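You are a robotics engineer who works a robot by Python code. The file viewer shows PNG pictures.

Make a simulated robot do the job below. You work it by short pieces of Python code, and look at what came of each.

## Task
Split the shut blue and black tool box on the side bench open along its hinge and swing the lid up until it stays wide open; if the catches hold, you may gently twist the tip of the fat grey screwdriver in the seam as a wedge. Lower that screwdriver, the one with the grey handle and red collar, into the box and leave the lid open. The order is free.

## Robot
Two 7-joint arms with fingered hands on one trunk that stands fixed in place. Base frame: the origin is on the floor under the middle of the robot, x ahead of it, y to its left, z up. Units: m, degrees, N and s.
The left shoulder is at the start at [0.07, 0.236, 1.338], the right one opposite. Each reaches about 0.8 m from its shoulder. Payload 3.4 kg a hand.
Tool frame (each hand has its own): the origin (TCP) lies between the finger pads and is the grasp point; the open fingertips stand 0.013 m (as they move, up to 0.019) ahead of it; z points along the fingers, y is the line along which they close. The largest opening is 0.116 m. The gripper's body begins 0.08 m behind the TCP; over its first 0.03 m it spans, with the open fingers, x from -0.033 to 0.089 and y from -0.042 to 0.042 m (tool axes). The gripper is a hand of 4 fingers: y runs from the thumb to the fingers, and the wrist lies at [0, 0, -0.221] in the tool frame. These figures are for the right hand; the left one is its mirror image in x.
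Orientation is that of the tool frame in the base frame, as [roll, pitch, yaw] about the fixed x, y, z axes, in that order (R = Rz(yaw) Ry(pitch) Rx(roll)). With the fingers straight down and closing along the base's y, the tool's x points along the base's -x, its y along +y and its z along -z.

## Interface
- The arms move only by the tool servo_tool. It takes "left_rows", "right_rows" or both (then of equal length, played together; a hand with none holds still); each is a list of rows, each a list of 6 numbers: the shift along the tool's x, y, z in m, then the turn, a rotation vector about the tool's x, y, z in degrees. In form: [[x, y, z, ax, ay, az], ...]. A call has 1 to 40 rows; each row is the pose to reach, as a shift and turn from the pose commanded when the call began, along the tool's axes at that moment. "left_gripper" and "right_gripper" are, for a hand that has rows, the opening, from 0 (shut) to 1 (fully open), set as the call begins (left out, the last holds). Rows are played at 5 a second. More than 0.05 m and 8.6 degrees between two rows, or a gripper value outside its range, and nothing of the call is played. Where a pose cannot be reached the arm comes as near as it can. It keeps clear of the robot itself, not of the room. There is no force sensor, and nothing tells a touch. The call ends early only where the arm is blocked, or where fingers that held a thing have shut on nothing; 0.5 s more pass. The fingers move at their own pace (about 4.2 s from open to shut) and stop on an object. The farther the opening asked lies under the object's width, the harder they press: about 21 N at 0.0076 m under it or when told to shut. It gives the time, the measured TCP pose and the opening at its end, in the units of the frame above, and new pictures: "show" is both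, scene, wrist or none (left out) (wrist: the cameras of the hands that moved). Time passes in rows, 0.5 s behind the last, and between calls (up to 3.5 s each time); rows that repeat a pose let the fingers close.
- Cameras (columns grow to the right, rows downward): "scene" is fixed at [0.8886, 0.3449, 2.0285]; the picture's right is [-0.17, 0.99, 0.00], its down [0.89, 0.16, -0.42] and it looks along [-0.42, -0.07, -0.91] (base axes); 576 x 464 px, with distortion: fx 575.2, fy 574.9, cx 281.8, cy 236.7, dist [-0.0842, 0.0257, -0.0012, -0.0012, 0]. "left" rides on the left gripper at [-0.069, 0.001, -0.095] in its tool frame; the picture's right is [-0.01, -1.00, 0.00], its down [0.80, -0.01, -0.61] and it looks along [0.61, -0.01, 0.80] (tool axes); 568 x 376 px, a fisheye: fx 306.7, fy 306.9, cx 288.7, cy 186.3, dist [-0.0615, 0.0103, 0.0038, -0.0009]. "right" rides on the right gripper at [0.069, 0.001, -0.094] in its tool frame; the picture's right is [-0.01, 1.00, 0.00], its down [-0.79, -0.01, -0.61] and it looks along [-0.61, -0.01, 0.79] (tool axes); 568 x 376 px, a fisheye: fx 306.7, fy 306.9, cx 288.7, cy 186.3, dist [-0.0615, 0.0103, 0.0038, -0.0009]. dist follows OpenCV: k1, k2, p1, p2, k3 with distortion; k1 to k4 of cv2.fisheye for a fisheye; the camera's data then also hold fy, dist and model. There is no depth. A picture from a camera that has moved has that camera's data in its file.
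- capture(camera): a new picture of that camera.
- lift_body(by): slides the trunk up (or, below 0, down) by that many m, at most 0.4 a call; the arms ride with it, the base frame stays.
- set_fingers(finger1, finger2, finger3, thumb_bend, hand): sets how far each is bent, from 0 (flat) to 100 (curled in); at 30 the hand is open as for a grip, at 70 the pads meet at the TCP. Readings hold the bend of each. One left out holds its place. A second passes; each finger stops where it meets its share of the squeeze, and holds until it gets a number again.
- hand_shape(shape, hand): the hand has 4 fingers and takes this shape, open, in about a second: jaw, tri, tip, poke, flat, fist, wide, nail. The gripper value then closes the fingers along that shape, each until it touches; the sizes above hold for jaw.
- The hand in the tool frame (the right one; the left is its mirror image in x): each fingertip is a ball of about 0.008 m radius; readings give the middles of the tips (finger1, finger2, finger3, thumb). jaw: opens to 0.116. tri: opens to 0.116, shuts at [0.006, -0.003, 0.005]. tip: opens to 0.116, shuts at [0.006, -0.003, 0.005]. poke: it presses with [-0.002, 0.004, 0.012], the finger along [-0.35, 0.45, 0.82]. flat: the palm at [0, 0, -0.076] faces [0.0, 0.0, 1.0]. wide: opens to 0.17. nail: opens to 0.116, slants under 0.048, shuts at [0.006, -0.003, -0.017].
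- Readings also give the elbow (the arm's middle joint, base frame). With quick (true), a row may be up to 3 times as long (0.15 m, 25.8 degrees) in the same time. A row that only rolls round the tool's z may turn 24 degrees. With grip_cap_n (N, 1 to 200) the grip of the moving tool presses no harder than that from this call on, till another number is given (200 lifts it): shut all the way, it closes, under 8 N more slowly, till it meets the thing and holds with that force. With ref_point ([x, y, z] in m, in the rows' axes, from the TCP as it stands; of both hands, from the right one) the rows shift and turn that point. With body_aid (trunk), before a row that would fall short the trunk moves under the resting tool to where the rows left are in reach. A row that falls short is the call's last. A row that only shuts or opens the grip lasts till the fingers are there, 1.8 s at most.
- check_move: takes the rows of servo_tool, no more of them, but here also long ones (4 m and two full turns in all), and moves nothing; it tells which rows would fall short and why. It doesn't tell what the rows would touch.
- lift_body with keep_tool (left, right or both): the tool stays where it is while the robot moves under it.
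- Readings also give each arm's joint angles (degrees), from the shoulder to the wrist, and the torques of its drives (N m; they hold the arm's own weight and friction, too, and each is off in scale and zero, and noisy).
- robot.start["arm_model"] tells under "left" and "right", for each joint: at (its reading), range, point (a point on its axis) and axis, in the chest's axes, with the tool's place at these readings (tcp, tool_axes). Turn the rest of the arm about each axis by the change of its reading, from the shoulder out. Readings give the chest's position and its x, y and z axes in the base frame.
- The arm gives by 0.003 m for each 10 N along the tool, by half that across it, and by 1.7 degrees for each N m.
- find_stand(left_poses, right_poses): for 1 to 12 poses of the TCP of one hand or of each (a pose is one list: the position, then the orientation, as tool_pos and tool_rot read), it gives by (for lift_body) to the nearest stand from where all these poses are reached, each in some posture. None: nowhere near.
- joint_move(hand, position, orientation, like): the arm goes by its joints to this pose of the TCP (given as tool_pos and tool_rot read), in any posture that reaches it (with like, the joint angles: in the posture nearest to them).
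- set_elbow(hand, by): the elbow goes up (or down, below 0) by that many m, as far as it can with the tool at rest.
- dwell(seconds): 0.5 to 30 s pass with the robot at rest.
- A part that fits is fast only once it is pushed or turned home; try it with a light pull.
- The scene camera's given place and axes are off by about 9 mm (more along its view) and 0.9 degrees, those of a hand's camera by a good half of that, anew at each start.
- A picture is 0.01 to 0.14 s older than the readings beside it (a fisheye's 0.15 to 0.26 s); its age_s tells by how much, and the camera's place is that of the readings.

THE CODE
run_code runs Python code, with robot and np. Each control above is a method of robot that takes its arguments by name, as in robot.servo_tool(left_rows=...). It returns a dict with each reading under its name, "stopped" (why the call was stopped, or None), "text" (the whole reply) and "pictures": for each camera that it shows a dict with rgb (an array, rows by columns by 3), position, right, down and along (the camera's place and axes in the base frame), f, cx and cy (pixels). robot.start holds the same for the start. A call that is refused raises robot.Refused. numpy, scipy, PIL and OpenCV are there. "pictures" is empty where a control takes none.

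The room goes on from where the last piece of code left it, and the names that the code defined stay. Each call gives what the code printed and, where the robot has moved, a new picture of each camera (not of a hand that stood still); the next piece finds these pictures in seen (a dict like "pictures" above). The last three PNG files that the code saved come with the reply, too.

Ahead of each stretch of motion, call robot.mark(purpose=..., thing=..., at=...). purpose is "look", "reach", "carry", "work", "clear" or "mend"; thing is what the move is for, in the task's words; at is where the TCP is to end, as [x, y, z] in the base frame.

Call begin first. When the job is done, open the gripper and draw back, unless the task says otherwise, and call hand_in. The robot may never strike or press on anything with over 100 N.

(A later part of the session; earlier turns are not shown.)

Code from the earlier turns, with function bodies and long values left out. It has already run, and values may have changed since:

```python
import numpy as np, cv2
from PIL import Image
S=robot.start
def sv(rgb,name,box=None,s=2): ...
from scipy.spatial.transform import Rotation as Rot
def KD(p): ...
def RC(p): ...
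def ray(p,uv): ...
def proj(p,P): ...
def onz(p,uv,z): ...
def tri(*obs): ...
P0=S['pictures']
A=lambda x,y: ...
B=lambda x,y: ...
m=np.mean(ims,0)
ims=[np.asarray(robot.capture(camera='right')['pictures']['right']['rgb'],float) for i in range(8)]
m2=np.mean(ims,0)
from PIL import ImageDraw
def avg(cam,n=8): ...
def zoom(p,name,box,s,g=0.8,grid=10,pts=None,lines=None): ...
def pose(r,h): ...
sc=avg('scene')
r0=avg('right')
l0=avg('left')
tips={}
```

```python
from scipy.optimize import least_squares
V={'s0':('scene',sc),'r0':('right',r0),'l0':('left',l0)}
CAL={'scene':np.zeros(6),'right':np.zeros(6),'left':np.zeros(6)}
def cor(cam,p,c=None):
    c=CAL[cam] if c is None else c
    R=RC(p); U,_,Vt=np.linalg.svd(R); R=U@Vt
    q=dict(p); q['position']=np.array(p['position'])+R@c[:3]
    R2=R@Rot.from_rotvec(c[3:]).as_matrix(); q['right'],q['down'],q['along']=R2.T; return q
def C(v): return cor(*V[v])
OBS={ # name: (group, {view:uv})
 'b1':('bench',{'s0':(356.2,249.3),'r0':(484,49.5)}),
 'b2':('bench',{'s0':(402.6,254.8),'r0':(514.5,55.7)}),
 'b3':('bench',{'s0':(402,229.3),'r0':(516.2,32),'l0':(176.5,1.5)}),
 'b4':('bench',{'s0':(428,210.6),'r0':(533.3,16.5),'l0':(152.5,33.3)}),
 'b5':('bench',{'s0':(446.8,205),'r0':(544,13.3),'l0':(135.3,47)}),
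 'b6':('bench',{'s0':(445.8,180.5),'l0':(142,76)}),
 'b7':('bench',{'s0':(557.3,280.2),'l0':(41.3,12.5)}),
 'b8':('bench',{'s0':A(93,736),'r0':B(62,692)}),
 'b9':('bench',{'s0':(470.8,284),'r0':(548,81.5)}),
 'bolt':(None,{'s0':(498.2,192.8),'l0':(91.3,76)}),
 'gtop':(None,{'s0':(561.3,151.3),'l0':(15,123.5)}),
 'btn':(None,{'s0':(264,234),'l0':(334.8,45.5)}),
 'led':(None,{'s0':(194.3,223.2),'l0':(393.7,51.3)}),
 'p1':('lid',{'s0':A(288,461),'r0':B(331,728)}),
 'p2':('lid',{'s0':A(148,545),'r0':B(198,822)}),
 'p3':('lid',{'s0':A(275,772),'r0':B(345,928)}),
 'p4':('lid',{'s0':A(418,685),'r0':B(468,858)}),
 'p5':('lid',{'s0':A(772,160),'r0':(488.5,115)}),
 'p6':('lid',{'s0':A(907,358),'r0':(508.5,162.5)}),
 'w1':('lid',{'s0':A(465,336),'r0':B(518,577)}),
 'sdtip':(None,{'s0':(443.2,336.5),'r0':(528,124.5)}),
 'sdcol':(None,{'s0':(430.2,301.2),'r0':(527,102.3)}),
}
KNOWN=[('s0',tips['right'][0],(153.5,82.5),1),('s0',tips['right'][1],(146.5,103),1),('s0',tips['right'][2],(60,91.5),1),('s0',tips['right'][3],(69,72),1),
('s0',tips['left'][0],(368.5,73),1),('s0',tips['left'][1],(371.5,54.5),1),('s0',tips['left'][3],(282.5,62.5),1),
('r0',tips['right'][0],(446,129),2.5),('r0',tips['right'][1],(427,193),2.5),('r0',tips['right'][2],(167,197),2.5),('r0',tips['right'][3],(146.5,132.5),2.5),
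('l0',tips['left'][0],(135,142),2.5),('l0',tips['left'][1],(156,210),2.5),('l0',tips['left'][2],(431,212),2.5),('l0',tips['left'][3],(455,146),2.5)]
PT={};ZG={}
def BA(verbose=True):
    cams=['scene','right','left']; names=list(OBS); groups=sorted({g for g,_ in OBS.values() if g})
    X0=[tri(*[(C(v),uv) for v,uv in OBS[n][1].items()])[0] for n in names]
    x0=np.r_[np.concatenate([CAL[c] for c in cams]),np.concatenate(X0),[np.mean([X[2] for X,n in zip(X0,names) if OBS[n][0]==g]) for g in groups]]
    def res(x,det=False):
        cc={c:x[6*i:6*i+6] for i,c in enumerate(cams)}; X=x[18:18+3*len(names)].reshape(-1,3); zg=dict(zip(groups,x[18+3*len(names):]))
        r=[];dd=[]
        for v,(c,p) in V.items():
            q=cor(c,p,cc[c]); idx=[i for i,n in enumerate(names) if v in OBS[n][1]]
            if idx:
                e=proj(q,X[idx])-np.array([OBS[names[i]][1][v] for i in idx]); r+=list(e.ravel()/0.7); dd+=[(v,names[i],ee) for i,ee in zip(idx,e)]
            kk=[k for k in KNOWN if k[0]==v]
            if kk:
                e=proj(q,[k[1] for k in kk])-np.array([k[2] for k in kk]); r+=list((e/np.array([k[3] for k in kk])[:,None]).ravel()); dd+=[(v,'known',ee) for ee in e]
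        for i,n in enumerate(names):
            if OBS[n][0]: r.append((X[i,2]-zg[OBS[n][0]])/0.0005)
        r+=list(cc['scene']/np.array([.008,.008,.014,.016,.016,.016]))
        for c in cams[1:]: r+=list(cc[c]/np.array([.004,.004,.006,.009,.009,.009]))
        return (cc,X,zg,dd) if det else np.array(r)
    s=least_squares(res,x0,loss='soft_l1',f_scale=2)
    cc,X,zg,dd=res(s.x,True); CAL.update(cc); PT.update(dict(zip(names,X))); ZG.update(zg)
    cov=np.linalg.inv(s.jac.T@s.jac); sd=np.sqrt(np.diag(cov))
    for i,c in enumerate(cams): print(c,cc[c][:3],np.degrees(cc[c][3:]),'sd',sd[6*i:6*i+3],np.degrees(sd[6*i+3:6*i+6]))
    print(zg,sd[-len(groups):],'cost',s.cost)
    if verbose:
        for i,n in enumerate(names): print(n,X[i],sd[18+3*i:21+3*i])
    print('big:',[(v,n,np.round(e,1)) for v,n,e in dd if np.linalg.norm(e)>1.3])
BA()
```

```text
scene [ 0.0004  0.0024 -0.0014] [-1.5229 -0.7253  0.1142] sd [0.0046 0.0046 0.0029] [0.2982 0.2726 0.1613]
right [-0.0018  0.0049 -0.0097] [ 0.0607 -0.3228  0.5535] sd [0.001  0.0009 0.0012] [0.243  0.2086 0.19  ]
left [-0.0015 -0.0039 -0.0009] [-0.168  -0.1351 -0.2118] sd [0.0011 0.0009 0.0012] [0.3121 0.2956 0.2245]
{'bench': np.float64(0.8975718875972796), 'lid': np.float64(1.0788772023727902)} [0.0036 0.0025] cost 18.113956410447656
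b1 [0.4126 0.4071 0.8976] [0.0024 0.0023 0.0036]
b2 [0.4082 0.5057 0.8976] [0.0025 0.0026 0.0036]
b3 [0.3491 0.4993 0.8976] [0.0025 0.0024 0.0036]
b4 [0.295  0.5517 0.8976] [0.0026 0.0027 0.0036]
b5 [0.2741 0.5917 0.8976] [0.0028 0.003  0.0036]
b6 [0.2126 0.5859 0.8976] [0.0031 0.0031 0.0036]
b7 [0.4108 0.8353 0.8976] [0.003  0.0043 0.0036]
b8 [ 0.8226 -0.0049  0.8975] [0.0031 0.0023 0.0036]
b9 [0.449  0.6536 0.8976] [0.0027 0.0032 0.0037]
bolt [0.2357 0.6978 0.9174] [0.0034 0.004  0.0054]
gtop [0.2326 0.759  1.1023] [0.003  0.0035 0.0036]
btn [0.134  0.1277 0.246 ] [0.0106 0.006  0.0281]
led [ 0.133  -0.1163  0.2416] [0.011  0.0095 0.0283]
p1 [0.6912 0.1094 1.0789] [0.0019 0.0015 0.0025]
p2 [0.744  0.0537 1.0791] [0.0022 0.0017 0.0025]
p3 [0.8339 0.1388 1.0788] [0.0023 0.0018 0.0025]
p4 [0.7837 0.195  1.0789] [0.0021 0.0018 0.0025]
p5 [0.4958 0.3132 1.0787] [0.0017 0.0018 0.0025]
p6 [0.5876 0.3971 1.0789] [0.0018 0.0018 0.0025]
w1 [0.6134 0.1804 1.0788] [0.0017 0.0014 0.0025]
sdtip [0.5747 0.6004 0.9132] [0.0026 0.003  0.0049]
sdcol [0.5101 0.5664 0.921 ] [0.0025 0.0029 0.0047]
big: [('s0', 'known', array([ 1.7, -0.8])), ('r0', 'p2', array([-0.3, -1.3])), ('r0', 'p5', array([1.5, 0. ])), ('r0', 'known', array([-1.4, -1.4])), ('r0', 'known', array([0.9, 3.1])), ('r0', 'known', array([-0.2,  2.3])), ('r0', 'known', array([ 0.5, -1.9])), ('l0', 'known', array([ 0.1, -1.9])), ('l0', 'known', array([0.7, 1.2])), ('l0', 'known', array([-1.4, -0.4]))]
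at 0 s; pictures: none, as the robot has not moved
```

```python
BO=np.array([0.6654,0.2257,0.898]); BA_=43.4
def Rz(a): return Rot.from_euler('z',a,degrees=True).as_matrix()
RB=Rz(BA_)
b2w=lambda q:BO+np.array(q,float)@RB.T
w2b=lambda P:(np.array(P,float)-BO)@RB
def seg(p,a,b,n=20): return proj(p,np.linspace(a,b,n))
def rect(p,hu,hv,z):
    c=[b2w((su*hu,sv_*hv,z)) for su,sv_ in[(1,1),(1,-1),(-1,-1),(-1,1),(1,1)]]
    return [seg(p,c[i],c[i+1]) for i in range(4)]
for v,nm,box,s in[('s0','a.png',(100,210,390,464),4.5),('r0','b.png',(290,50,530,280),5)]:
    p=C(v); zoom(p,nm,box,s,g=0.6,lines=rect(p,0.097,0.197,0.125)+rect(p,0.095,0.195,0.0))
s_=C('s0')
Z=lambda x,y:(170+x/6-.5,310+y/6-.5)
for n,uv,z in[('tab a',Z(545,535),1.025),('tab b',Z(752,400),1.025),('latch R a',Z(248,718),1.04),('latch R b',Z(365,642),1.04),('latch L a',Z(915,268),1.04),('latch L b',Z(1025,198),1.04),('handle a',A(385,540),1.085),('handle b',A(675,358),1.085),('cab corner',(403,437),.898),('edge',(0,464),.898),('edge',(330,249),.898),('edge',(531,116),.898),('scale',(106,424),.915),('butt',(416.5,265.5),.914),('tip',(443.2,336.5),.912),('brush',(480,255),.905)]:
    P=onz(s_,uv,z); print(n,P,w2b(P))
for n,uv,z in[('cab c2',(552,129),.898),('cab c1',(499,197),.898)]:
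    P=onz(C('r0'),uv,z); print(n,P,w2b(P))
for z in (1.15,1.2,1.25,1.3): print(z,onz(s_,(476,403),z),onz(s_,(575,313),z))
```

```text
tab a [0.7678 0.2742 1.025 ] [ 0.1077 -0.0352  0.127 ]
tab b [0.7199 0.3257 1.025 ] [0.1083 0.0353 0.127 ]
latch R a [0.833  0.2039 1.04  ] [ 0.1068 -0.131   0.142 ]
latch R b [0.8072 0.2315 1.04  ] [ 0.107  -0.0932  0.142 ]
latch L a [0.6771 0.366  1.04  ] [0.1049 0.0938 0.142 ]
latch L b [0.6515 0.3943 1.04  ] [0.1058 0.1321 0.142 ]
handle a [0.7213 0.1656 1.085 ] [-0.0007 -0.0821  0.187 ]
handle b [0.6093 0.2849 1.085 ] [-0.0001  0.0815  0.187 ]
cab corner [0.7769 0.5431 0.898 ] [0.2991 0.1541 0.    ]
edge [ 0.9625 -0.1959  0.898 ] [-0.0738 -0.5104  0.    ]
edge [0.4214 0.3521 0.898 ] [-0.0905  0.2595  0.    ]
edge [-0.0002  0.7794  0.898 ] [-0.1032  0.8597  0.    ]
scale [ 0.853  -0.0109  0.915 ] [-0.0263 -0.3008  0.017 ]
butt [0.4343 0.5343 0.914 ] [0.0441 0.383  0.016 ]
tip [0.5747 0.6003 0.912 ] [0.1915 0.3345 0.014 ]
brush [0.3843 0.6674 0.905 ] [0.0992 0.514  0.007 ]
cab c2 [0.5827 0.739  0.898 ] [0.2926 0.4297 0.    ]
cab c1 [0.8262 0.6093 0.898 ] [0.3804 0.1682 0.    ]
1.15 [0.736  0.6027 1.15  ] [0.5696 0.7546 1.15  ]
1.2 [0.7448 0.5881 1.2   ] [0.5879 0.7313 1.2   ]
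1.25 [0.7537 0.5735 1.25  ] [0.6062 0.7081 1.25  ]
1.3 [0.7625 0.5589 1.3   ] [0.6245 0.6848 1.3   ]
at 0 s; pictures: a.png, b.png
```

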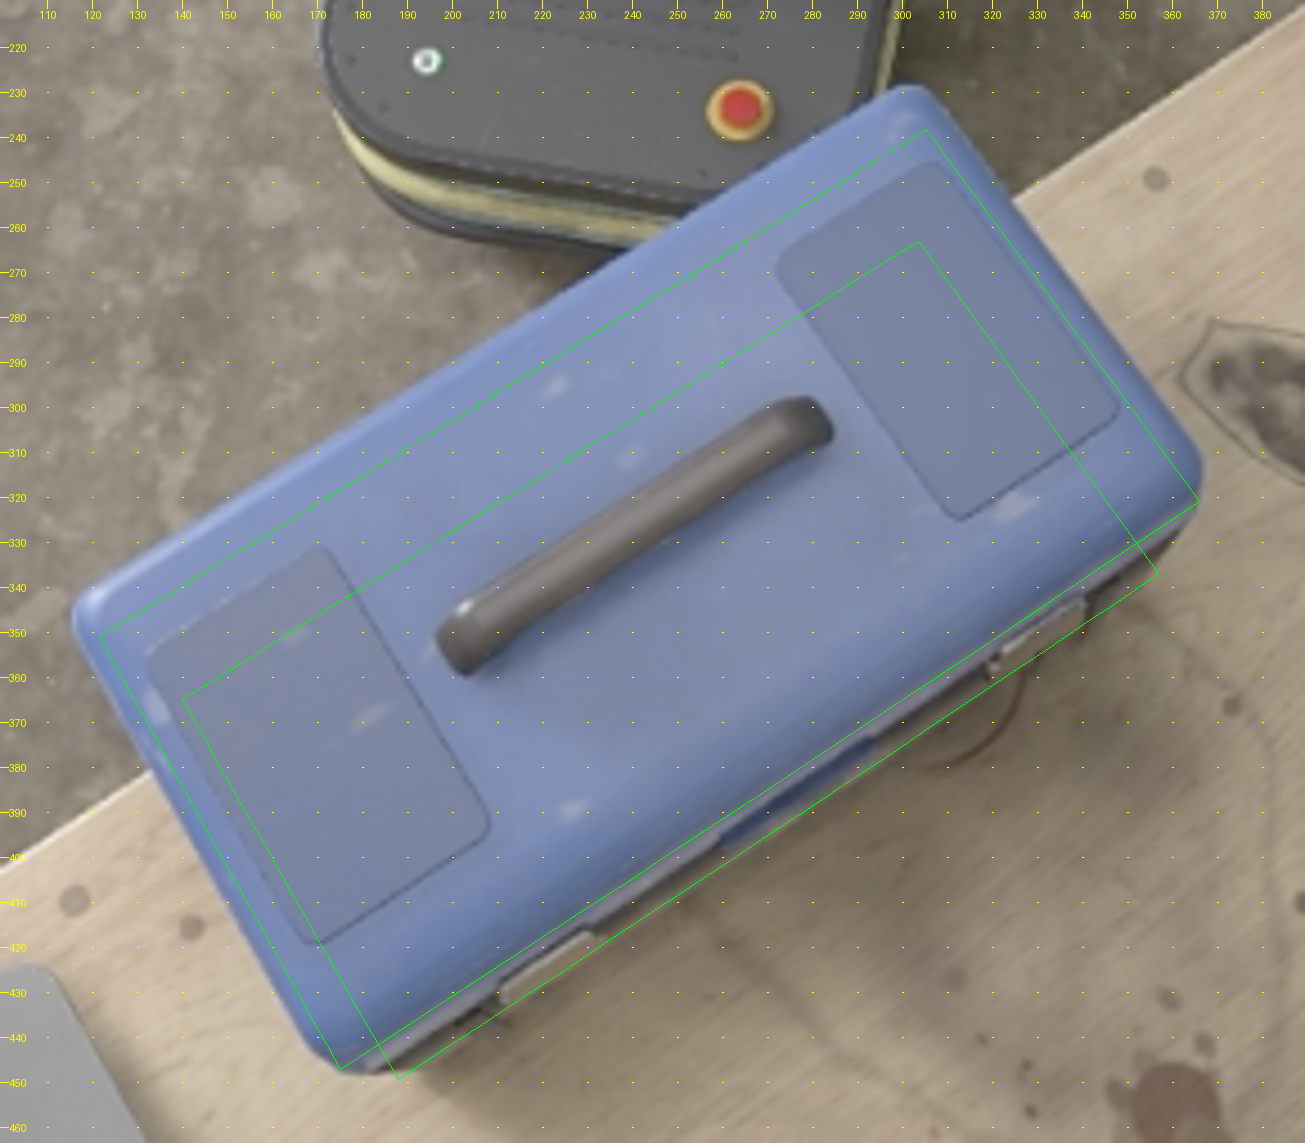

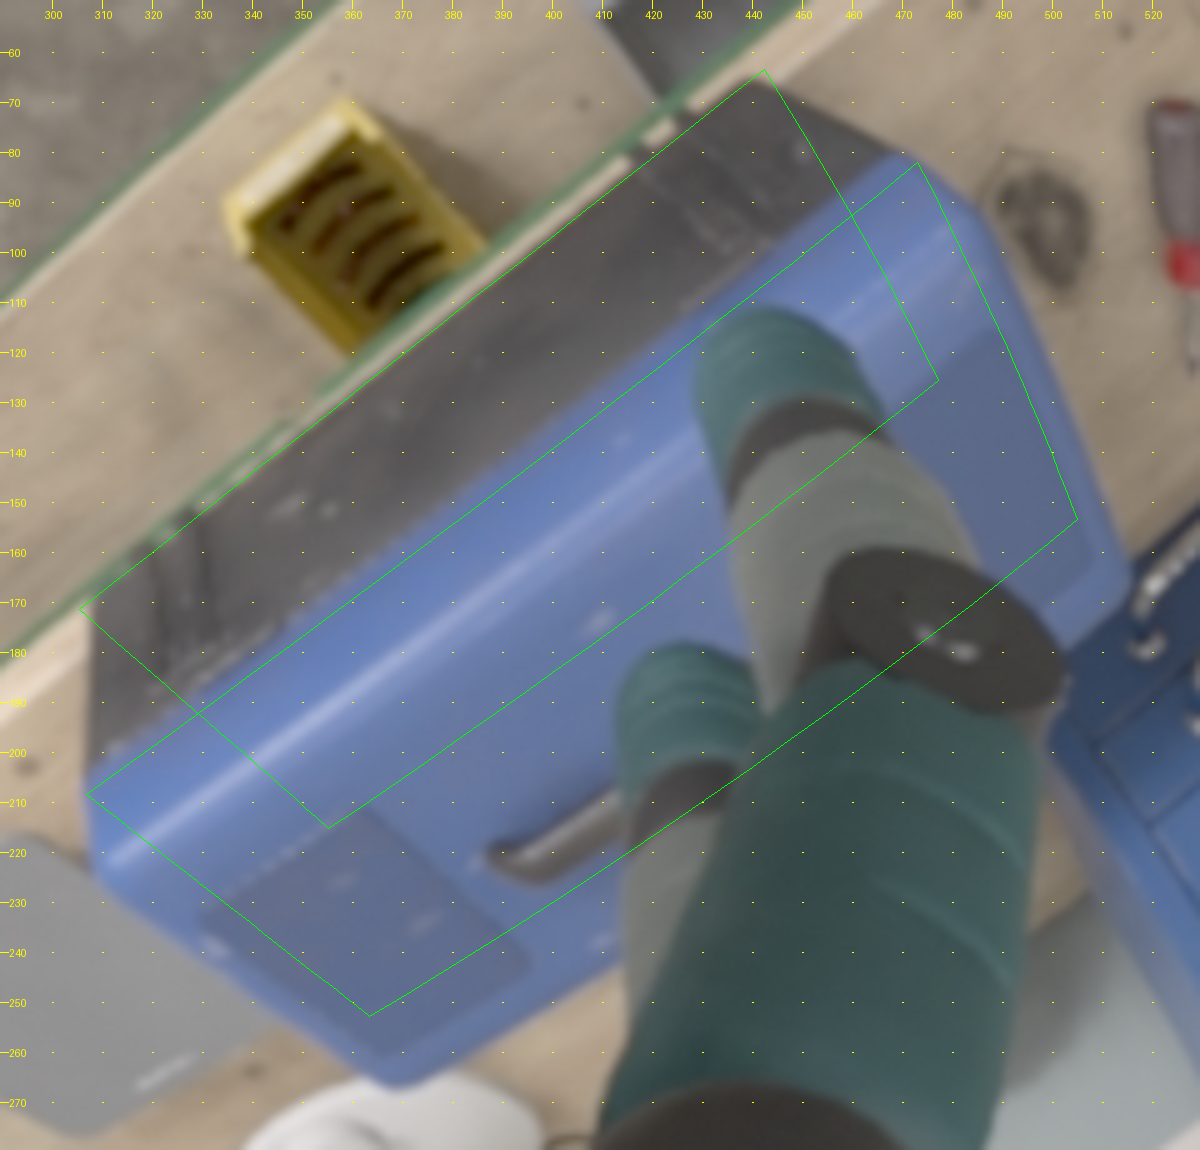

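```python
def onplane(p,uv,ax,val):
    o,d=ray(p,uv); ob=w2b(o); db=d@RB; return ob+db*(val-ob[ax])/db[ax]
for uv in[(387,221),(398,226),(405,216),(412,207),(412,219)]: print(uv,onplane(C('r0'),uv,0,0))
for uv in[(380,157),(400,140.5),(455,92),(321,188),(342,176),(427,110),(444,98)]: print('seam',uv,onplane(C('r0'),uv,0,-0.1))
AM=S['arm_model']
def FK(h,q,chest):
    m=AM[h]; R=np.eye(3); t=np.zeros(3); pts=[];axs=[]
    for i in range(7):
        a=np.array(m['axis'][i]);a=a/np.linalg.norm(a); p=np.array(m['point'][i])
        pts.append(R@p+t+chest); axs.append(R@a)
        Ri=Rot.from_rotvec(a*np.radians(q[i]-m['at'][i])).as_matrix()
        t=t+R@(p-Ri@p); R=R@Ri
    return R@np.array(m['tcp'])+t+chest,R@np.array(m['tool_axes']).T,np.array(pts),np.array(axs)
def IK(h,P,R,q0,chest,it=60):
    q=np.array(q0,float); rg=np.array(AM[h]['range']); mid=rg.mean(1); w=(rg[:,1]-rg[:,0])/2
    for k in range(it):
        p,Rr,pts,axs=FK(h,q,chest)
        e=np.r_[P-p,0.3*Rot.from_matrix(R@Rr.T).as_rotvec()]
        J=np.r_[np.cross(axs,p-pts).T,0.3*axs.T]
        Ji=J.T@np.linalg.inv(J@J.T+1e-4*np.eye(6))
        dq=Ji@e+(np.eye(7)-Ji@J)@(-0.05*((q-mid)/w)**5)*(k<it-8)
        dq*=min(1,0.2/max(1e-9,np.abs(dq).max())); q=np.clip(q+np.degrees(dq),rg[:,0]+2,rg[:,1]-2)
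    return q,np.linalg.norm(e),pts
chest=np.array(S['chest position'])
CMD={h:pose(S,h) for h in('left','right')}
def rows_of(h,poses):
    p0,R0=CMD[h]
    return [[float(x) for x in np.r_[R0.T@(p-p0),np.degrees(Rot.from_matrix(R0.T@R).as_rotvec())]] for p,R in poses]
from scipy.spatial.transform import Slerp, RotationSpline
from scipy.interpolate import PchipInterpolator
def path(h,wps,dl=0.03,da=6.5,start=None,ease=True):
    W=[start or CMD[h]]+list(wps)
    c=[max(np.linalg.norm(b[0]-a[0])/dl,np.degrees(Rot.from_matrix(a[1].T@b[1]).magnitude())/da,1e-3) for a,b in zip(W,W[1:])]
    t=np.r_[0,np.cumsum(c)]; n=int(np.ceil(t[-1]))+(2 if ease and t[-1]>2 else 0); n=max(n,1)
    w=np.ones(n)
    if ease and n>4: w[0]=w[-1]=1/3; w[1]=w[-2]=2/3
    s=np.minimum(np.cumsum(w)/w.sum()*t[-1],t[-1])
    Pp=PchipInterpolator(t,np.array([x[0] for x in W]))(s); Rr=Slerp(t,Rot.from_matrix([x[1] for x in W]))(s).as_matrix()
    return list(zip(Pp,Rr))
def Rb(x,z):
    z=np.array(z,float);z/=np.linalg.norm(z);x=np.array(x,float);x=x-z*(x@z);x/=np.linalg.norm(x)
    return RB@np.c_[x,np.cross(z,x),z]
HG=np.array([-0.103,0,0.117])
def swing(ps,a):
    Rr=Rot.from_rotvec(-RB[:,1]*np.radians(a)).as_matrix(); H=b2w(HG); return H+Rr@(ps[0]-H),Rr@ps[1]
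for th in(0,25,45,60):
    t=np.radians(th); R=Rb((0,1,0) if th<80 else (0,0,-1),(0,-np.sin(t),-np.cos(t)))
    g=(b2w((0,0.05,0.192))-R@np.array([0.019,0,0.005]),R)
    q=np.array(S['left_joint angles'])
    pp=path('left',[g])
    for ps in pp: q,e,pts=IK('left',*ps,q,chest,20)
    print('th',th)
    for a in range(0,121,10):
        q,e,pts=IK('left',*swing(g,a),q,chest,30)
        if a%30==0 or a==110: print(a,np.round(q),round(e,4),'elb',w2b(pts[3]),'wr',w2b(pts[5]))
    print(robot.check_move(left_rows=rows_of('left',pp[2::3]+[swing(g,a) for a in range(0,121,10)]))['text'])
zoom(r0,'a.png',(370,195,430,240),16,g=0.7)
zoom(sc,'b.png',(185,285,300,370),10,g=0.7)
```

```text
(387, 221) [ 0.     -0.0852  0.1742]
(398, 226) [ 0.     -0.0681  0.2005]
(405, 216) [ 0.     -0.0489  0.1893]
(412, 207) [ 0.     -0.03    0.1803]
(412, 219) [ 0.     -0.0388  0.2051]
seam (380, 157) [-0.1    -0.0233  0.1355]
seam (400, 140.5) [-0.1     0.0223  0.1322]
seam (455, 92) [-0.1     0.1573  0.1187]
seam (321, 188) [-0.1    -0.1555  0.1015]
seam (342, 176) [-0.1    -0.1049  0.1116]
seam (427, 110) [-0.1     0.095   0.1087]
seam (444, 98) [-0.1     0.1342  0.1121]
th 0
0 [ -64.  145.   46.   48.  -50.   72. -121.] 0.1856 elb [-0.1689  0.3675  0.5261] wr [0.0585 0.1649 0.5153]
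30 [-64. 145.  57.  86. -99.  74. -77.] 0.0842 elb [-0.171   0.3655  0.531 ] wr [-0.1209  0.0721  0.4652]
60 [ -64.  145.   57.  107. -126.   99.  -45.] 0.1741 elb [-0.171   0.3655  0.5311] wr [-0.2237  0.0839  0.4269]
90 [ -64.  145.   45.  109. -128.  113.   -8.] 0.3618 elb [-0.1688  0.3676  0.526 ] wr [-0.2101  0.1115  0.3658]
110 [ -64.  145.   38.   95. -107.  113.   32.] 0.5867 elb [-0.1675  0.3696  0.5229] wr [-0.1238  0.1201  0.3533]
120 [-64. 145.  33.  79. -91. 113.  49.] 0.7156 elb [-0.1668  0.3708  0.5214] wr [-0.0422  0.1364  0.3716]
left hand would fall short: row 5, 6, 7, 8, 9, 10, 11, 12, 13, 14, 15, 16, 17, 18 (row 5: joint 1, 2 at its end (1 is at the shoulder); short by 0.05 m and 6.0 degrees; another posture of the arm reaches the last pose; with body_aid the robot looks for a place from which the rows are in reach)
left fingertips at the last pose, as now bent (base frame): [[0.473, 0.06, 1.124], [0.446, 0.087, 1.124], [0.495, 0.133, 1.01], [0.521, 0.106, 1.01]]
th 25
0 [ -64.  145.   37.   66.  -35.   45. -132.] 0.0327 elb [-0.1674  0.3697  0.5227] wr [0.0081 0.1403 0.4254]
30 [ -52.  143.   37.  106. -110.   40.  -66.] 0.0 elb [-0.1811  0.3948  0.5645] wr [-0.1579  0.1284  0.4181]
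60 [ -64.  145.   49.  123. -150.   82.  -42.] 0.044 elb [-0.1695  0.3668  0.5274] wr [-0.2832  0.1335  0.3676]
90 [ -64.  145.   40.  124. -162.  113.  -25.] 0.2628 elb [-0.1679  0.3689  0.5238] wr [-0.2713  0.1578  0.3298]
110 [ -64.  145.   32.  117. -162.  113.   -9.] 0.3883 elb [-0.1665  0.3713  0.5208] wr [-0.2202  0.1663  0.3018]
120 [ -64.  145.   28.  111. -162.  113.   -1.] 0.4565 elb [-0.166   0.3725  0.5197] wr [-0.1879  0.1697  0.2931]
left hand would fall short: row 12, 13, 14, 15, 16, 17, 18 (row 12: joint 1, 2 at its end (1 is at the shoulder); short by 0.005 m and 2.0 degrees; another posture of the arm reaches the last pose; with body_aid the robot looks for a place from which the rows are in reach)
left fingertips at the last pose, as now bent (base frame): [[0.46, 0.053, 1.116], [0.446, 0.087, 1.124], [0.495, 0.133, 1.01], [0.508, 0.099, 1.002]]
th 45
0 [ -64.  134.   36.   78.  -14.   28. -157.] 0.0184 elb [-0.159   0.4198  0.5085] wr [0.0011 0.1955 0.3781]
30 [ -40.  145.   12.  113.   -7.  -16. -165.] 0.0251 elb [-0.199   0.4124  0.5963] wr [-0.1307  0.2078  0.3809]
60 [ -49.  145.   18.  132.    2.  -67. -170.] 0.1716 elb [-0.1847  0.3955  0.5714] wr [-0.2431  0.2234  0.3268]
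90 [ -64.  145.   20.  128.   -7. -113. -170.] 0.3355 elb [-0.1646  0.3758  0.5171] wr [-0.2559  0.2359  0.2621]
110 [ -64.  145.   17.  119.  -15. -113. -170.] 0.4083 elb [-0.1643  0.3767  0.5165] wr [-0.2067  0.2277  0.254 ]
120 [ -64.  145.   16.  114.  -20. -113. -170.] 0.4461 elb [-0.1641  0.3773  0.5161] wr [-0.1782  0.227   0.2513]
left hand would fall short: row 10, 11, 12, 13, 14, 15, 16, 17, 18 (row 10: joint 2, 7 at its end (1 is at the shoulder); short by 0.023 m and 10.0 degrees; another posture of the arm reaches the last pose; with body_aid the robot looks for a place from which the rows are in reach)
left fingertips at the last pose, as now bent (base frame): [[0.448, 0.052, 1.111], [0.446, 0.087, 1.124], [0.495, 0.133, 1.01], [0.496, 0.098, 0.997]]
th 60
0 [ -64.  119.   51.   85.   -4.   25. -170.] 0.1467 elb [-0.1633  0.4833  0.4914] wr [0.0028 0.237  0.4233]
30 [ -47.  132.   16.  112.  -51.  -19. -141.] 0.0 elb [-0.1757  0.4556  0.5491] wr [-0.1162  0.2366  0.3457]
60 [ -49.  145.   10.  130.  -27.  -62. -170.] 0.074 elb [-0.1828  0.398   0.5684] wr [-0.2209  0.2482  0.3057]
90 [ -64.  145.    9.  128.  -31. -113. -170.] 0.3019 elb [-0.1632  0.3803  0.5146] wr [-0.2408  0.2809  0.2371]
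110 [ -64.  145.    9.  119.  -41. -113. -170.] 0.3722 elb [-0.1632  0.3804  0.5146] wr [-0.1964  0.2681  0.2332]
120 [ -64.  145.    8.  114.  -47. -113. -170.] 0.4089 elb [-0.1631  0.3806  0.5145] wr [-0.1719  0.2648  0.2326]
left hand would fall short: row 5, 6, 7, 12, 13, 14, 15, 16, 17, 18 (row 5: joint 1, 7 at its end (1 is at the shoulder); short by 0.011 m and 2.0 degrees; another posture of the arm reaches the last pose; with body_aid the robot looks for a place from which the rows are in reach)
left fingertips at the last pose, as now bent (base frame): [[0.439, 0.054, 1.108], [0.446, 0.087, 1.124], [0.495, 0.133, 1.01], [0.487, 0.1, 0.994]]
at 0 s; pictures: scene, a.png, b.png
```

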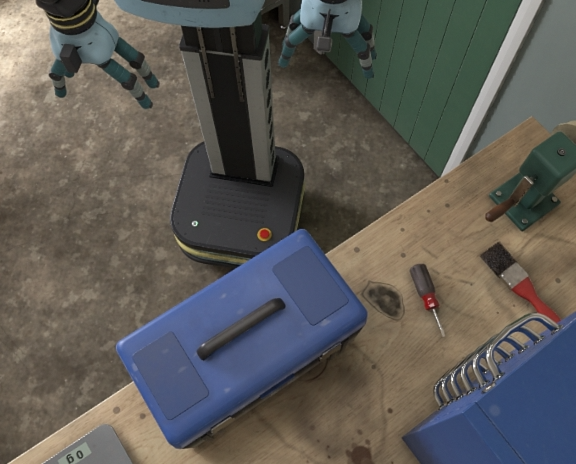

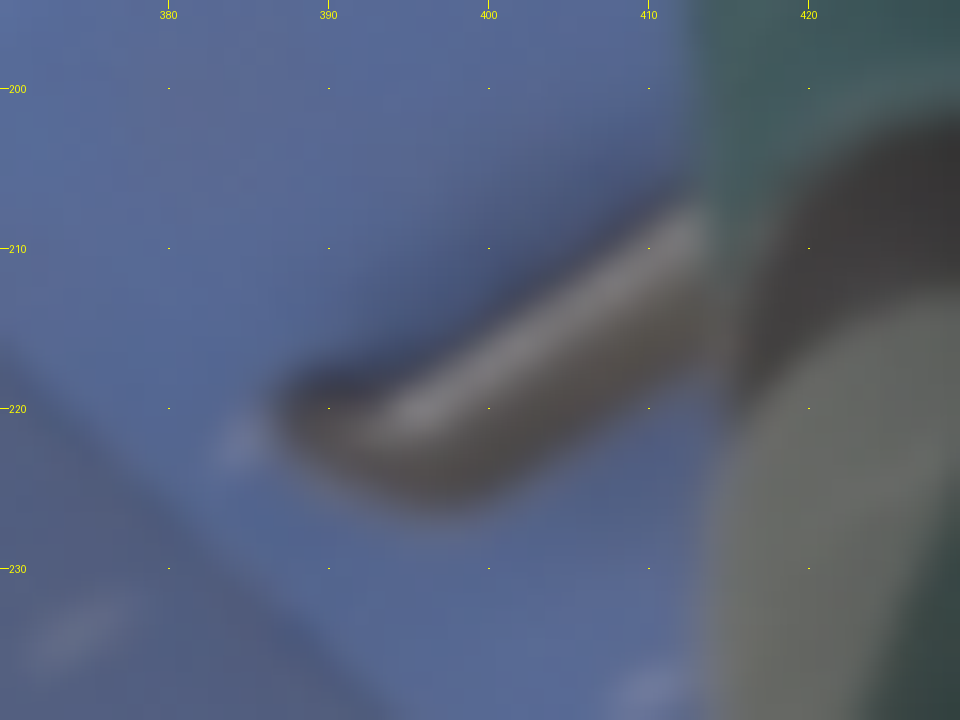

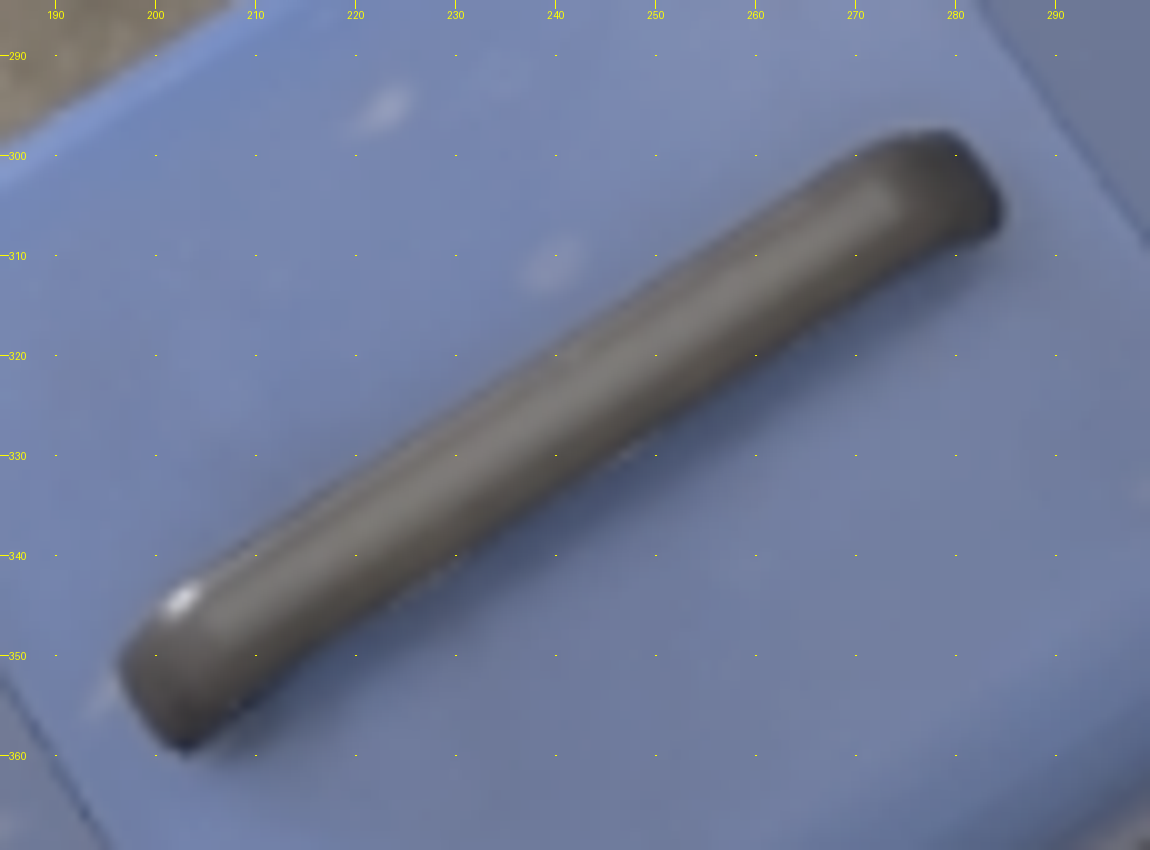

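```python
def rodr(a,t):
    K=np.array([[0,-a[2],a[1]],[a[2],0,-a[0]],[-a[1],a[0],0]]); return np.eye(3)+np.sin(t)*K+(1-np.cos(t))*K@K
AMn={h:dict(ax=np.array(m['axis'])/np.linalg.norm(m['axis'],axis=1)[:,None],pt=np.array(m['point']),at=np.array(m['at']),tcp=np.array(m['tcp']),T=np.array(m['tool_axes']).T,rg=np.array(m['range'])) for h,m in AM.items()}
def FK(h,q,chest):
    m=AMn[h]; R=np.eye(3); t=np.zeros(3); pts=np.zeros((7,3));axs=np.zeros((7,3)); d=np.radians(np.array(q)-m['at'])
    for i in range(7):
        a=m['ax'][i];p=m['pt'][i]; pts[i]=R@p+t+chest; axs[i]=R@a
        Ri=rodr(a,d[i]); t=t+R@(p-Ri@p); R=R@Ri
    return R@m['tcp']+t+chest,R@m['T'],pts,axs
def margin(h,q): rg=AMn[h]['rg']; return np.minimum(q-rg[:,0],rg[:,1]-q).min()
rng=np.random.default_rng(0)
import time; t0=time.time()
def grip(th,sx,v=0.05,lean=0,z=0.192):
    t=np.radians(th); R=Rb((0,sx,0),(0,-np.sin(t),-np.cos(t)))
    R=Rot.from_rotvec(-RB[:,1]*np.radians(lean)).as_matrix()@R
    return (b2w((0,v,z))-R@np.array([0.019*sx,0,0.005]),R)
for dz in(0,-0.15):
  ch=chest+[0,0,dz]
  for sx in(1,-1):
    for th in(0,20,45):
        g=grip(th,sx); best=[]
        for k in range(6):
            q0=np.array([rng.uniform(40,130),rng.uniform(0,60),rng.uniform(-100,0),70,rng.uniform(-120,120),rng.choice([-60,60]),rng.uniform(-120,120)])
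            q,e,_=IK('left',*g,q0,ch,40)
            if e>1e-3: continue
            qs=[q];amax=0
            for a in range(10,121,10):
                q,e,pts=IK('left',*swing(g,a),q,ch,14)
                if e>1e-3: break
                qs.append(q);amax=a
            best.append((amax,min(margin('left',x) for x in qs),qs))
        best.sort(key=lambda x:(-x[0],-x[1]))
        if best: b=best[0]; print(dz,sx,th,b[0],round(b[1]),np.round(b[2][0]),np.round(b[2][len(b[2])//2]),np.round(b[2][-1]))
        else: print(dz,sx,th,None)
print(time.time()-t0)
```

```text
0 1 0 70 5 [  86.   15.  -85.   26.  -95.   89. -125.] [  96.   30. -103.   93. -123.   92.  -72.] [  99.   11. -121.  101. -136.  110.  -45.]
0 1 20 120 10 [  55.    2.   10.   61.    9. -104.   38.] [ 17.   8. -33. 119. -32. -89.  56.] [  12.   10.  -64.   76. -104.  -89.   99.]
0 1 45 120 12 [ 81.  57. -91.  78. 114. -42.  51.] [ 74.  60. -97. 131.  -1. -65. 114.] [  43.   33. -108.   97.  -75.  -93.   99.]
0 -1 0 70 3 [  88.   15.  -89.   26.   89.  -88. -125.] [  97.   30. -103.   93.   57.  -92.  -72.] [  96.   13. -118.  101.   39. -112.  -48.]
0 -1 20 120 10 [  57.   -6.   25.   61.   -7. -104. -150.] [  15.    5.  -31.  119.  -34.  -87. -127.] [  11.   10.  -63.   76. -105.  -88.  -81.]
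0 -1 45 120 12 [  43.   41.  -27.   78.   76.  -68. -126.] [ 24.  50. -44. 131.  -4. -64. -96.] [ 14.  33. -73.  97. -96. -71. -82.]
-0.15 1 0 None
-0.15 1 20 70 6 [ 90.  34. -63.  55.  84. -94.  64.] [ 96.  44. -77. 106.  57. -93.  93.] [ 100.   35.  -95.  125.   29. -109.  108.]
-0.15 1 45 70 4 [ 87.  56. -72.  78. 105. -64.  62.] [ 93.  65. -78. 120.  58. -61.  89.] [ 88.  59. -86. 140.  16. -78.  99.]
-0.15 -1 0 None
-0.15 -1 20 80 9 [107.  36. -98.  55. -70.  82.  62.] [ 121.   44. -106.  106. -109.   79.  100.] [ 122.   21. -121.  126. -142.  106.  129.]
-0.15 -1 45 70 4 [  72.   51.  -49.   78.   92.  -73. -116.] [ 74.  61. -56. 120.  55. -68. -96.] [ 71.  57. -70. 140.  13. -80. -89.]
1.4612200260162354
at 0 s; pictures: none, as the robot has not moved
```

```python
PIN=np.array([-0.006,-0.003,0.005])
def grip(th,v=0.045,z=0.191,u=0,pin=None,lean=0):
    pin=PIN if pin is None else pin
    t=np.radians(th); R=Rb((0,-1,0),(0,-np.sin(t),-np.cos(t)))
    R=Rot.from_rotvec(-RB[:,1]*np.radians(lean)).as_matrix()@R
    return (b2w((u,v,z))-R@pin,R)
for th in(30,36):
    g=grip(th); q,e,_=IK('left',*g,[43,41,-27,78,76,-68,-126],chest,40)
    for a in range(0,121,10):
        q,e,pts=IK('left',*swing(g,a),q,chest,14)
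        if a%20==0: print(th,a,np.round(q),round(e,4),'elb',pts[3],'wr',pts[5],w2b(pts[5]))
g=grip(33); pre=(g[0]-g[1][:,2]*0.12,g[1])
qs0=np.array(S['left_joint angles'])
for seed in([43,41,-27,90,76,-80,-126],[70,55,-55,90,100,-70,-120]):
    q,e,pts=IK('left',*pre,seed,chest,30); print(np.round(q),e,pts[3])
    for s in np.linspace(0,1,9):
        p,R,pts,_=FK('left',qs0+(q-qs0)*s,chest); print('  ',p,w2b(p),R[:,2])
```

```text
30 0 [  56.   40.  -41.   72.   72.  -78. -120.] 0.0 elb [0.2653 0.3974 1.231 ] wr [0.5581 0.3349 1.2881] [-0.0029  0.153   0.3901]
30 20 [  52.   48.  -46.   99.   54.  -73. -104.] 0.0 elb [0.2374 0.4271 1.2323] wr [0.4859 0.2665 1.3058] [-0.1024  0.153   0.4078]
30 40 [ 50.  50. -54. 117.  29. -77. -91.] 0.0 elb [0.2283 0.4326 1.2284] wr [0.4136 0.1982 1.2885] [-0.2019  0.153   0.3905]
30 60 [ 48.  46. -67. 126.  -1. -86. -85.] 0.0 elb [0.2308 0.4168 1.2071] wr [0.3499 0.138  1.2381] [-0.2895  0.153   0.3401]
30 80 [ 43.  40. -81. 123. -33. -93. -85.] 0.0 elb [0.2305 0.3891 1.1754] wr [0.3027 0.0933 1.1609] [-0.3545  0.153   0.2629]
30 100 [ 38.  32. -90. 109. -59. -97. -85.] 0.0 elb [0.2205 0.3587 1.1434] wr [0.2774 0.0694 1.0661] [-0.3893  0.153   0.1681]
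30 120 [ 32.  24. -94.  87. -80. -99. -82.] 0.0 elb [0.2062 0.3243 1.1162] wr [0.2773 0.0693 0.9651] [-0.3895  0.153   0.0671]
36 0 [  50.   42.  -36.   75.   74.  -73. -122.] 0.0 elb [0.2502 0.406  1.2185] wr [0.5442 0.3495 1.2757] [-0.0029  0.1732  0.3777]
36 20 [  46.   50.  -41.  101.   55.  -67. -107.] 0.0 elb [0.2203 0.4348 1.2213] wr [0.4751 0.2841 1.2942] [-0.0982  0.1732  0.3962]
36 40 [ 42.  53. -47. 119.  28. -69. -94.] 0.0 elb [0.2073 0.4414 1.2168] wr [0.4055 0.2183 1.279 ] [-0.1939  0.1732  0.381 ]
36 60 [ 38.  49. -58. 128.  -4. -77. -89.] 0.0 elb [0.2039 0.428  1.1934] wr [0.3438 0.16   1.232 ] [-0.2787  0.1732  0.334 ]
36 80 [ 33.  43. -72. 126. -37. -82. -89.] 0.0 elb [0.1975 0.4042 1.1616] wr [0.2976 0.1163 1.1588] [-0.3424  0.1732  0.2608]
36 100 [ 29.  37. -82. 113. -65. -85. -87.] 0.0 elb [0.1879 0.3779 1.134 ] wr [0.2724 0.0925 1.0682] [-0.3771  0.1732  0.1702]
36 120 [ 26.  29. -86.  92. -87. -88. -83.] 0.0 elb [0.1818 0.3463 1.1123] wr [0.2712 0.0913 0.9713] [-0.3788  0.1732  0.0733]
[  55.   51.  -29.   85.   79.  -89. -117.] 2.2186916527873838e-16 [0.2349 0.4391 1.2527]
   [0.2789 0.2998 1.3319] [-0.2299  0.3194  0.4339] [ 0.0042  0.0019 -1.    ]
   [0.3315 0.2116 1.3839] [-0.2523  0.2192  0.4859] [ 0.182  -0.6118 -0.7698]
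   [0.3872 0.1888 1.495 ] [-0.2275  0.1643  0.597 ] [ 0.3545 -0.9089 -0.2198]
   [0.4514 0.252  1.5938] [-0.1374  0.1661  0.6958] [ 0.5408 -0.7786  0.3182]
   [0.5266 0.3624 1.6157] [-0.0069  0.1947  0.7177] [ 0.7504 -0.3818  0.5395]
   [0.6017 0.4504 1.5429] [0.1081 0.2071 0.6449] [ 0.9366 -0.0228  0.3496]
   [0.6511 0.4635 1.4105] [0.153  0.1826 0.5125] [ 0.9918  0.0673 -0.1085]
   [0.6489 0.3994 1.279 ] [0.1074 0.1375 0.381 ] [ 0.8093 -0.122  -0.5745]
   [0.589  0.3021 1.1971] [-0.003   0.108   0.2991] [ 0.3742 -0.3957 -0.8387]
[  72.   61.  -58.   85.   94.  -76. -116.] 6.105284361309215e-16 [0.2207 0.4642 1.306 ]
   [0.2789 0.2998 1.3319] [-0.2299  0.3194  0.4339] [ 0.0042  0.0019 -1.    ]
   [0.3238 0.2169 1.3783] [-0.2542  0.2283  0.4803] [ 0.1429 -0.6103 -0.7792]
   [0.3801 0.195  1.48  ] [-0.2284  0.1737  0.582 ] [ 0.315  -0.9148 -0.2528]
   [0.4499 0.2519 1.5691] [-0.1386  0.1671  0.6711] [ 0.5229 -0.8123  0.2584]
   [0.5308 0.3498 1.5862] [-0.0125  0.1827  0.6882] [ 0.754  -0.4612  0.4678]
   [0.6077 0.4255 1.5168] [0.0953 0.1848 0.6188] [ 0.9457 -0.1417  0.2926]
   [0.6545 0.4353 1.3944] [0.1361 0.1598 0.4964] [ 0.9899 -0.0514 -0.1323]
   [0.6487 0.3814 1.2733] [0.0949 0.1246 0.3753] [ 0.7974 -0.1895 -0.5729]
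   [0.589  0.3021 1.1971] [-0.003   0.108   0.2991] [ 0.3742 -0.3957 -0.8387]
at 0 s; pictures: none, as the robot has not moved
```

```python
def eul(R): return [float(x) for x in Rot.from_matrix(R).as_euler('xyz',degrees=True)]
def L(a): return [float(x) for x in a]
def rep(r,h='left'):
    p,R=pose(r,h); print('t',r['time'],'stopped',r['stopped'],'tcp',p,'box',w2b(p),'err',(p-CMD[h][0])@RB,np.degrees(Rot.from_matrix(R@CMD[h][1].T).as_rotvec())@RB)
    print('q',r[h+'_joint angles'],'tq',r[h+'_joint torques'],'gap',r[h+'_finger_gap'],'bend',r[h+'_bend'],'\ntips',r[h+'_fingertips'],'elbow',r[h+'_elbow'],'chest',r['chest position'])
g=grip(33); pre=(g[0]-g[1][:,2]*0.11-RB[:,0]*0.04,g[1])
q,e,pts=IK('left',*pre,[50,48,-30,90,76,-80,-120],chest,30); print(q,e)
robot.mark(purpose='reach',thing='handle on the lid of the tool box',at=L(g[0]))
r=robot.joint_move(hand='left',position=L(pre[0]),orientation=eul(pre[1]),like=L(q))
CMD['left']=pre; rep(r)
s1=avg('scene'); l1=avg('left'); r1=avg('right'); R1=r
V.update({'s1':('scene',s1),'l1':('left',l1),'r1':('right',r1)})
zoom(l1,'a.png',(0,0,568,376),2.5,grid=20,pts=proj(C('l1'),list(PT.values())))
```

```text
[  51.3943   54.7704  -31.5394   95.6733   81.0056  -84.7062 -109.4087] 4.2766189461744007e-16
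t 4.8 stopped None tcp [0.5635 0.2713 1.1902] box [-0.0427  0.1031  0.2922] err [0.0003 0.0005 0.0015] [ 0.0003  0.1677 -0.3089]
q [51.2, 55.4, -31.2, 96.7, 81.4, -84.8, -109.1] tq [8.13, 3.92, 8.5, 3.5, 0.22, 0.38, 0.08] gap 0.1159 bend [30.0, 30.0, 30.0, 30.0] 
tips [[-0.019, 0.0657, 0.0048], [0.0192, 0.0657, 0.0052], [0.0191, -0.0661, 0.005], [-0.0184, -0.0654, 0.0052]] elbow [0.2138, 0.4542, 1.2492] chest [0.0042, 0.0016, 1.3377]
at 5 s; pictures: scene, left, a.png
```

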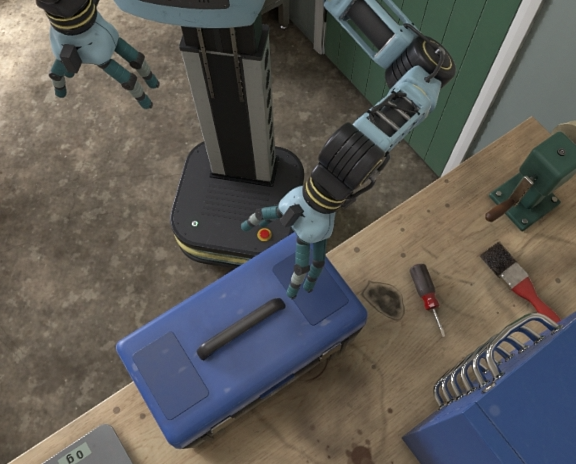

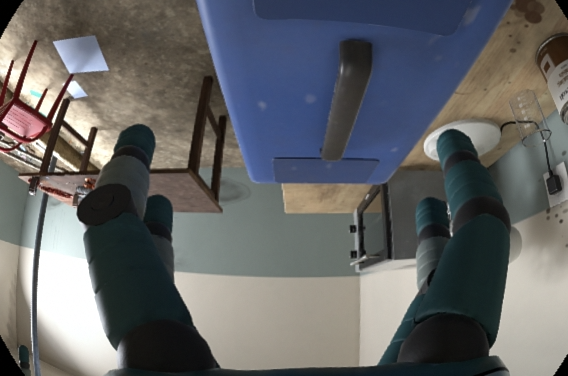

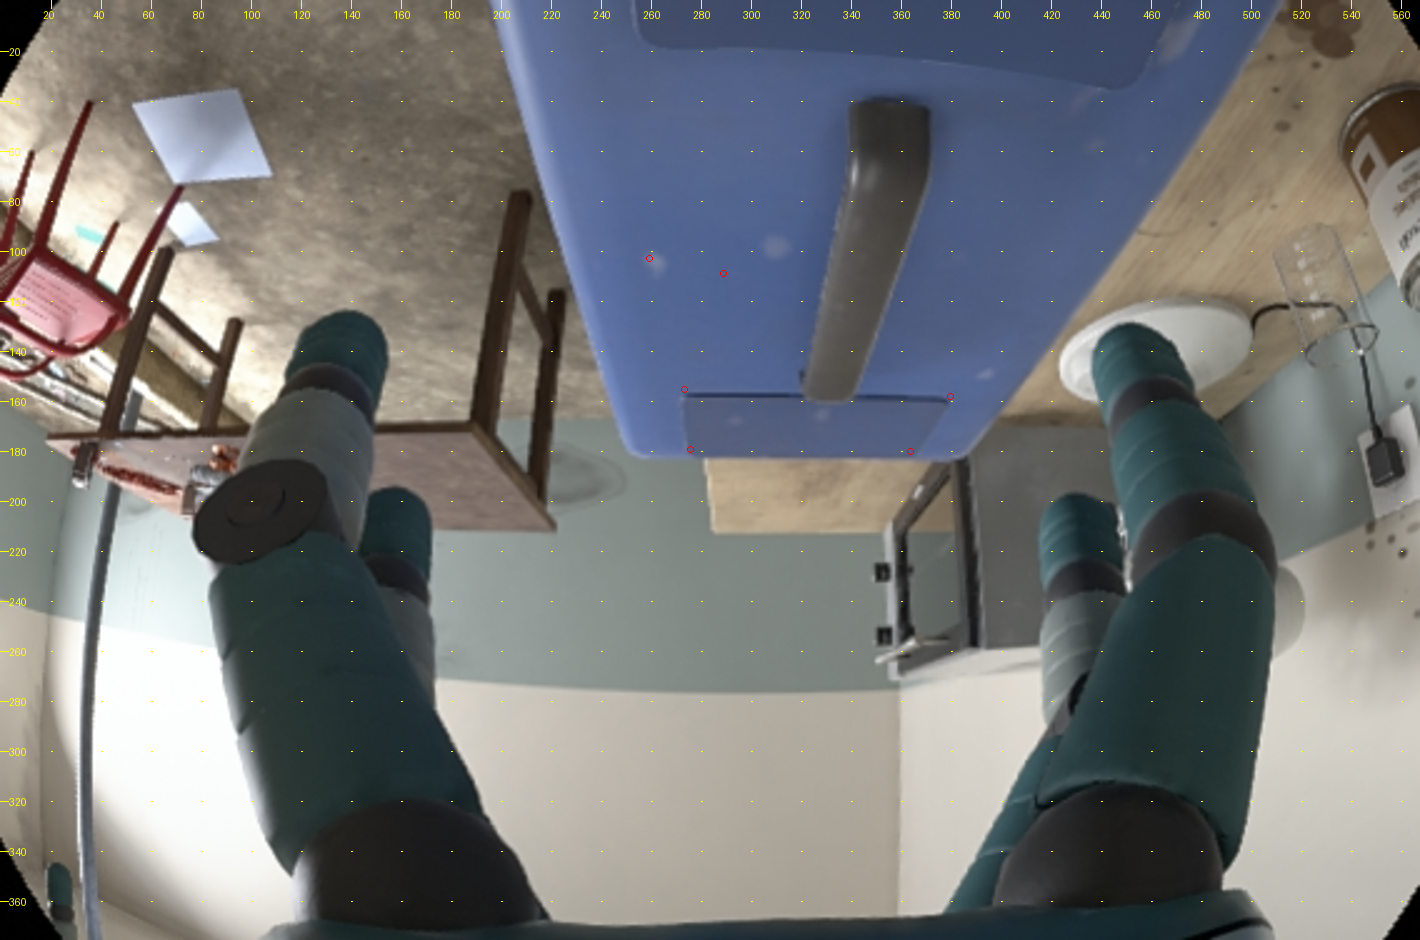

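```python
p,R=pose(R1,'left'); t1=p+np.array(R1['left_fingertips'])@R.T
print(proj(C('s1'),t1))
zoom(s1,'a.png',(225,190,375,340),8,pts=proj(C('s1'),t1))
zoom(l1,'b.png',(190,0,520,200),4.5)
zoom(sc,'c.png',(110,320,400,464),5)
print(robot.check_move(left_rows=rows_of('left',[swing(g,a) for a in range(0,121,5)]))['text'])
```

```text
[[263.3554 221.0209]
 [245.7198 225.7076]
 [291.3878 291.7624]
 [307.8468 284.9439]]
every row is in reach
left fingertips at the last pose, as now bent (base frame): [[0.498, 0.144, 1.011], [0.507, 0.109, 1.001], [0.459, 0.063, 1.115], [0.45, 0.099, 1.125]]
at 5 s; pictures: scene, a.png, b.png, c.png
```

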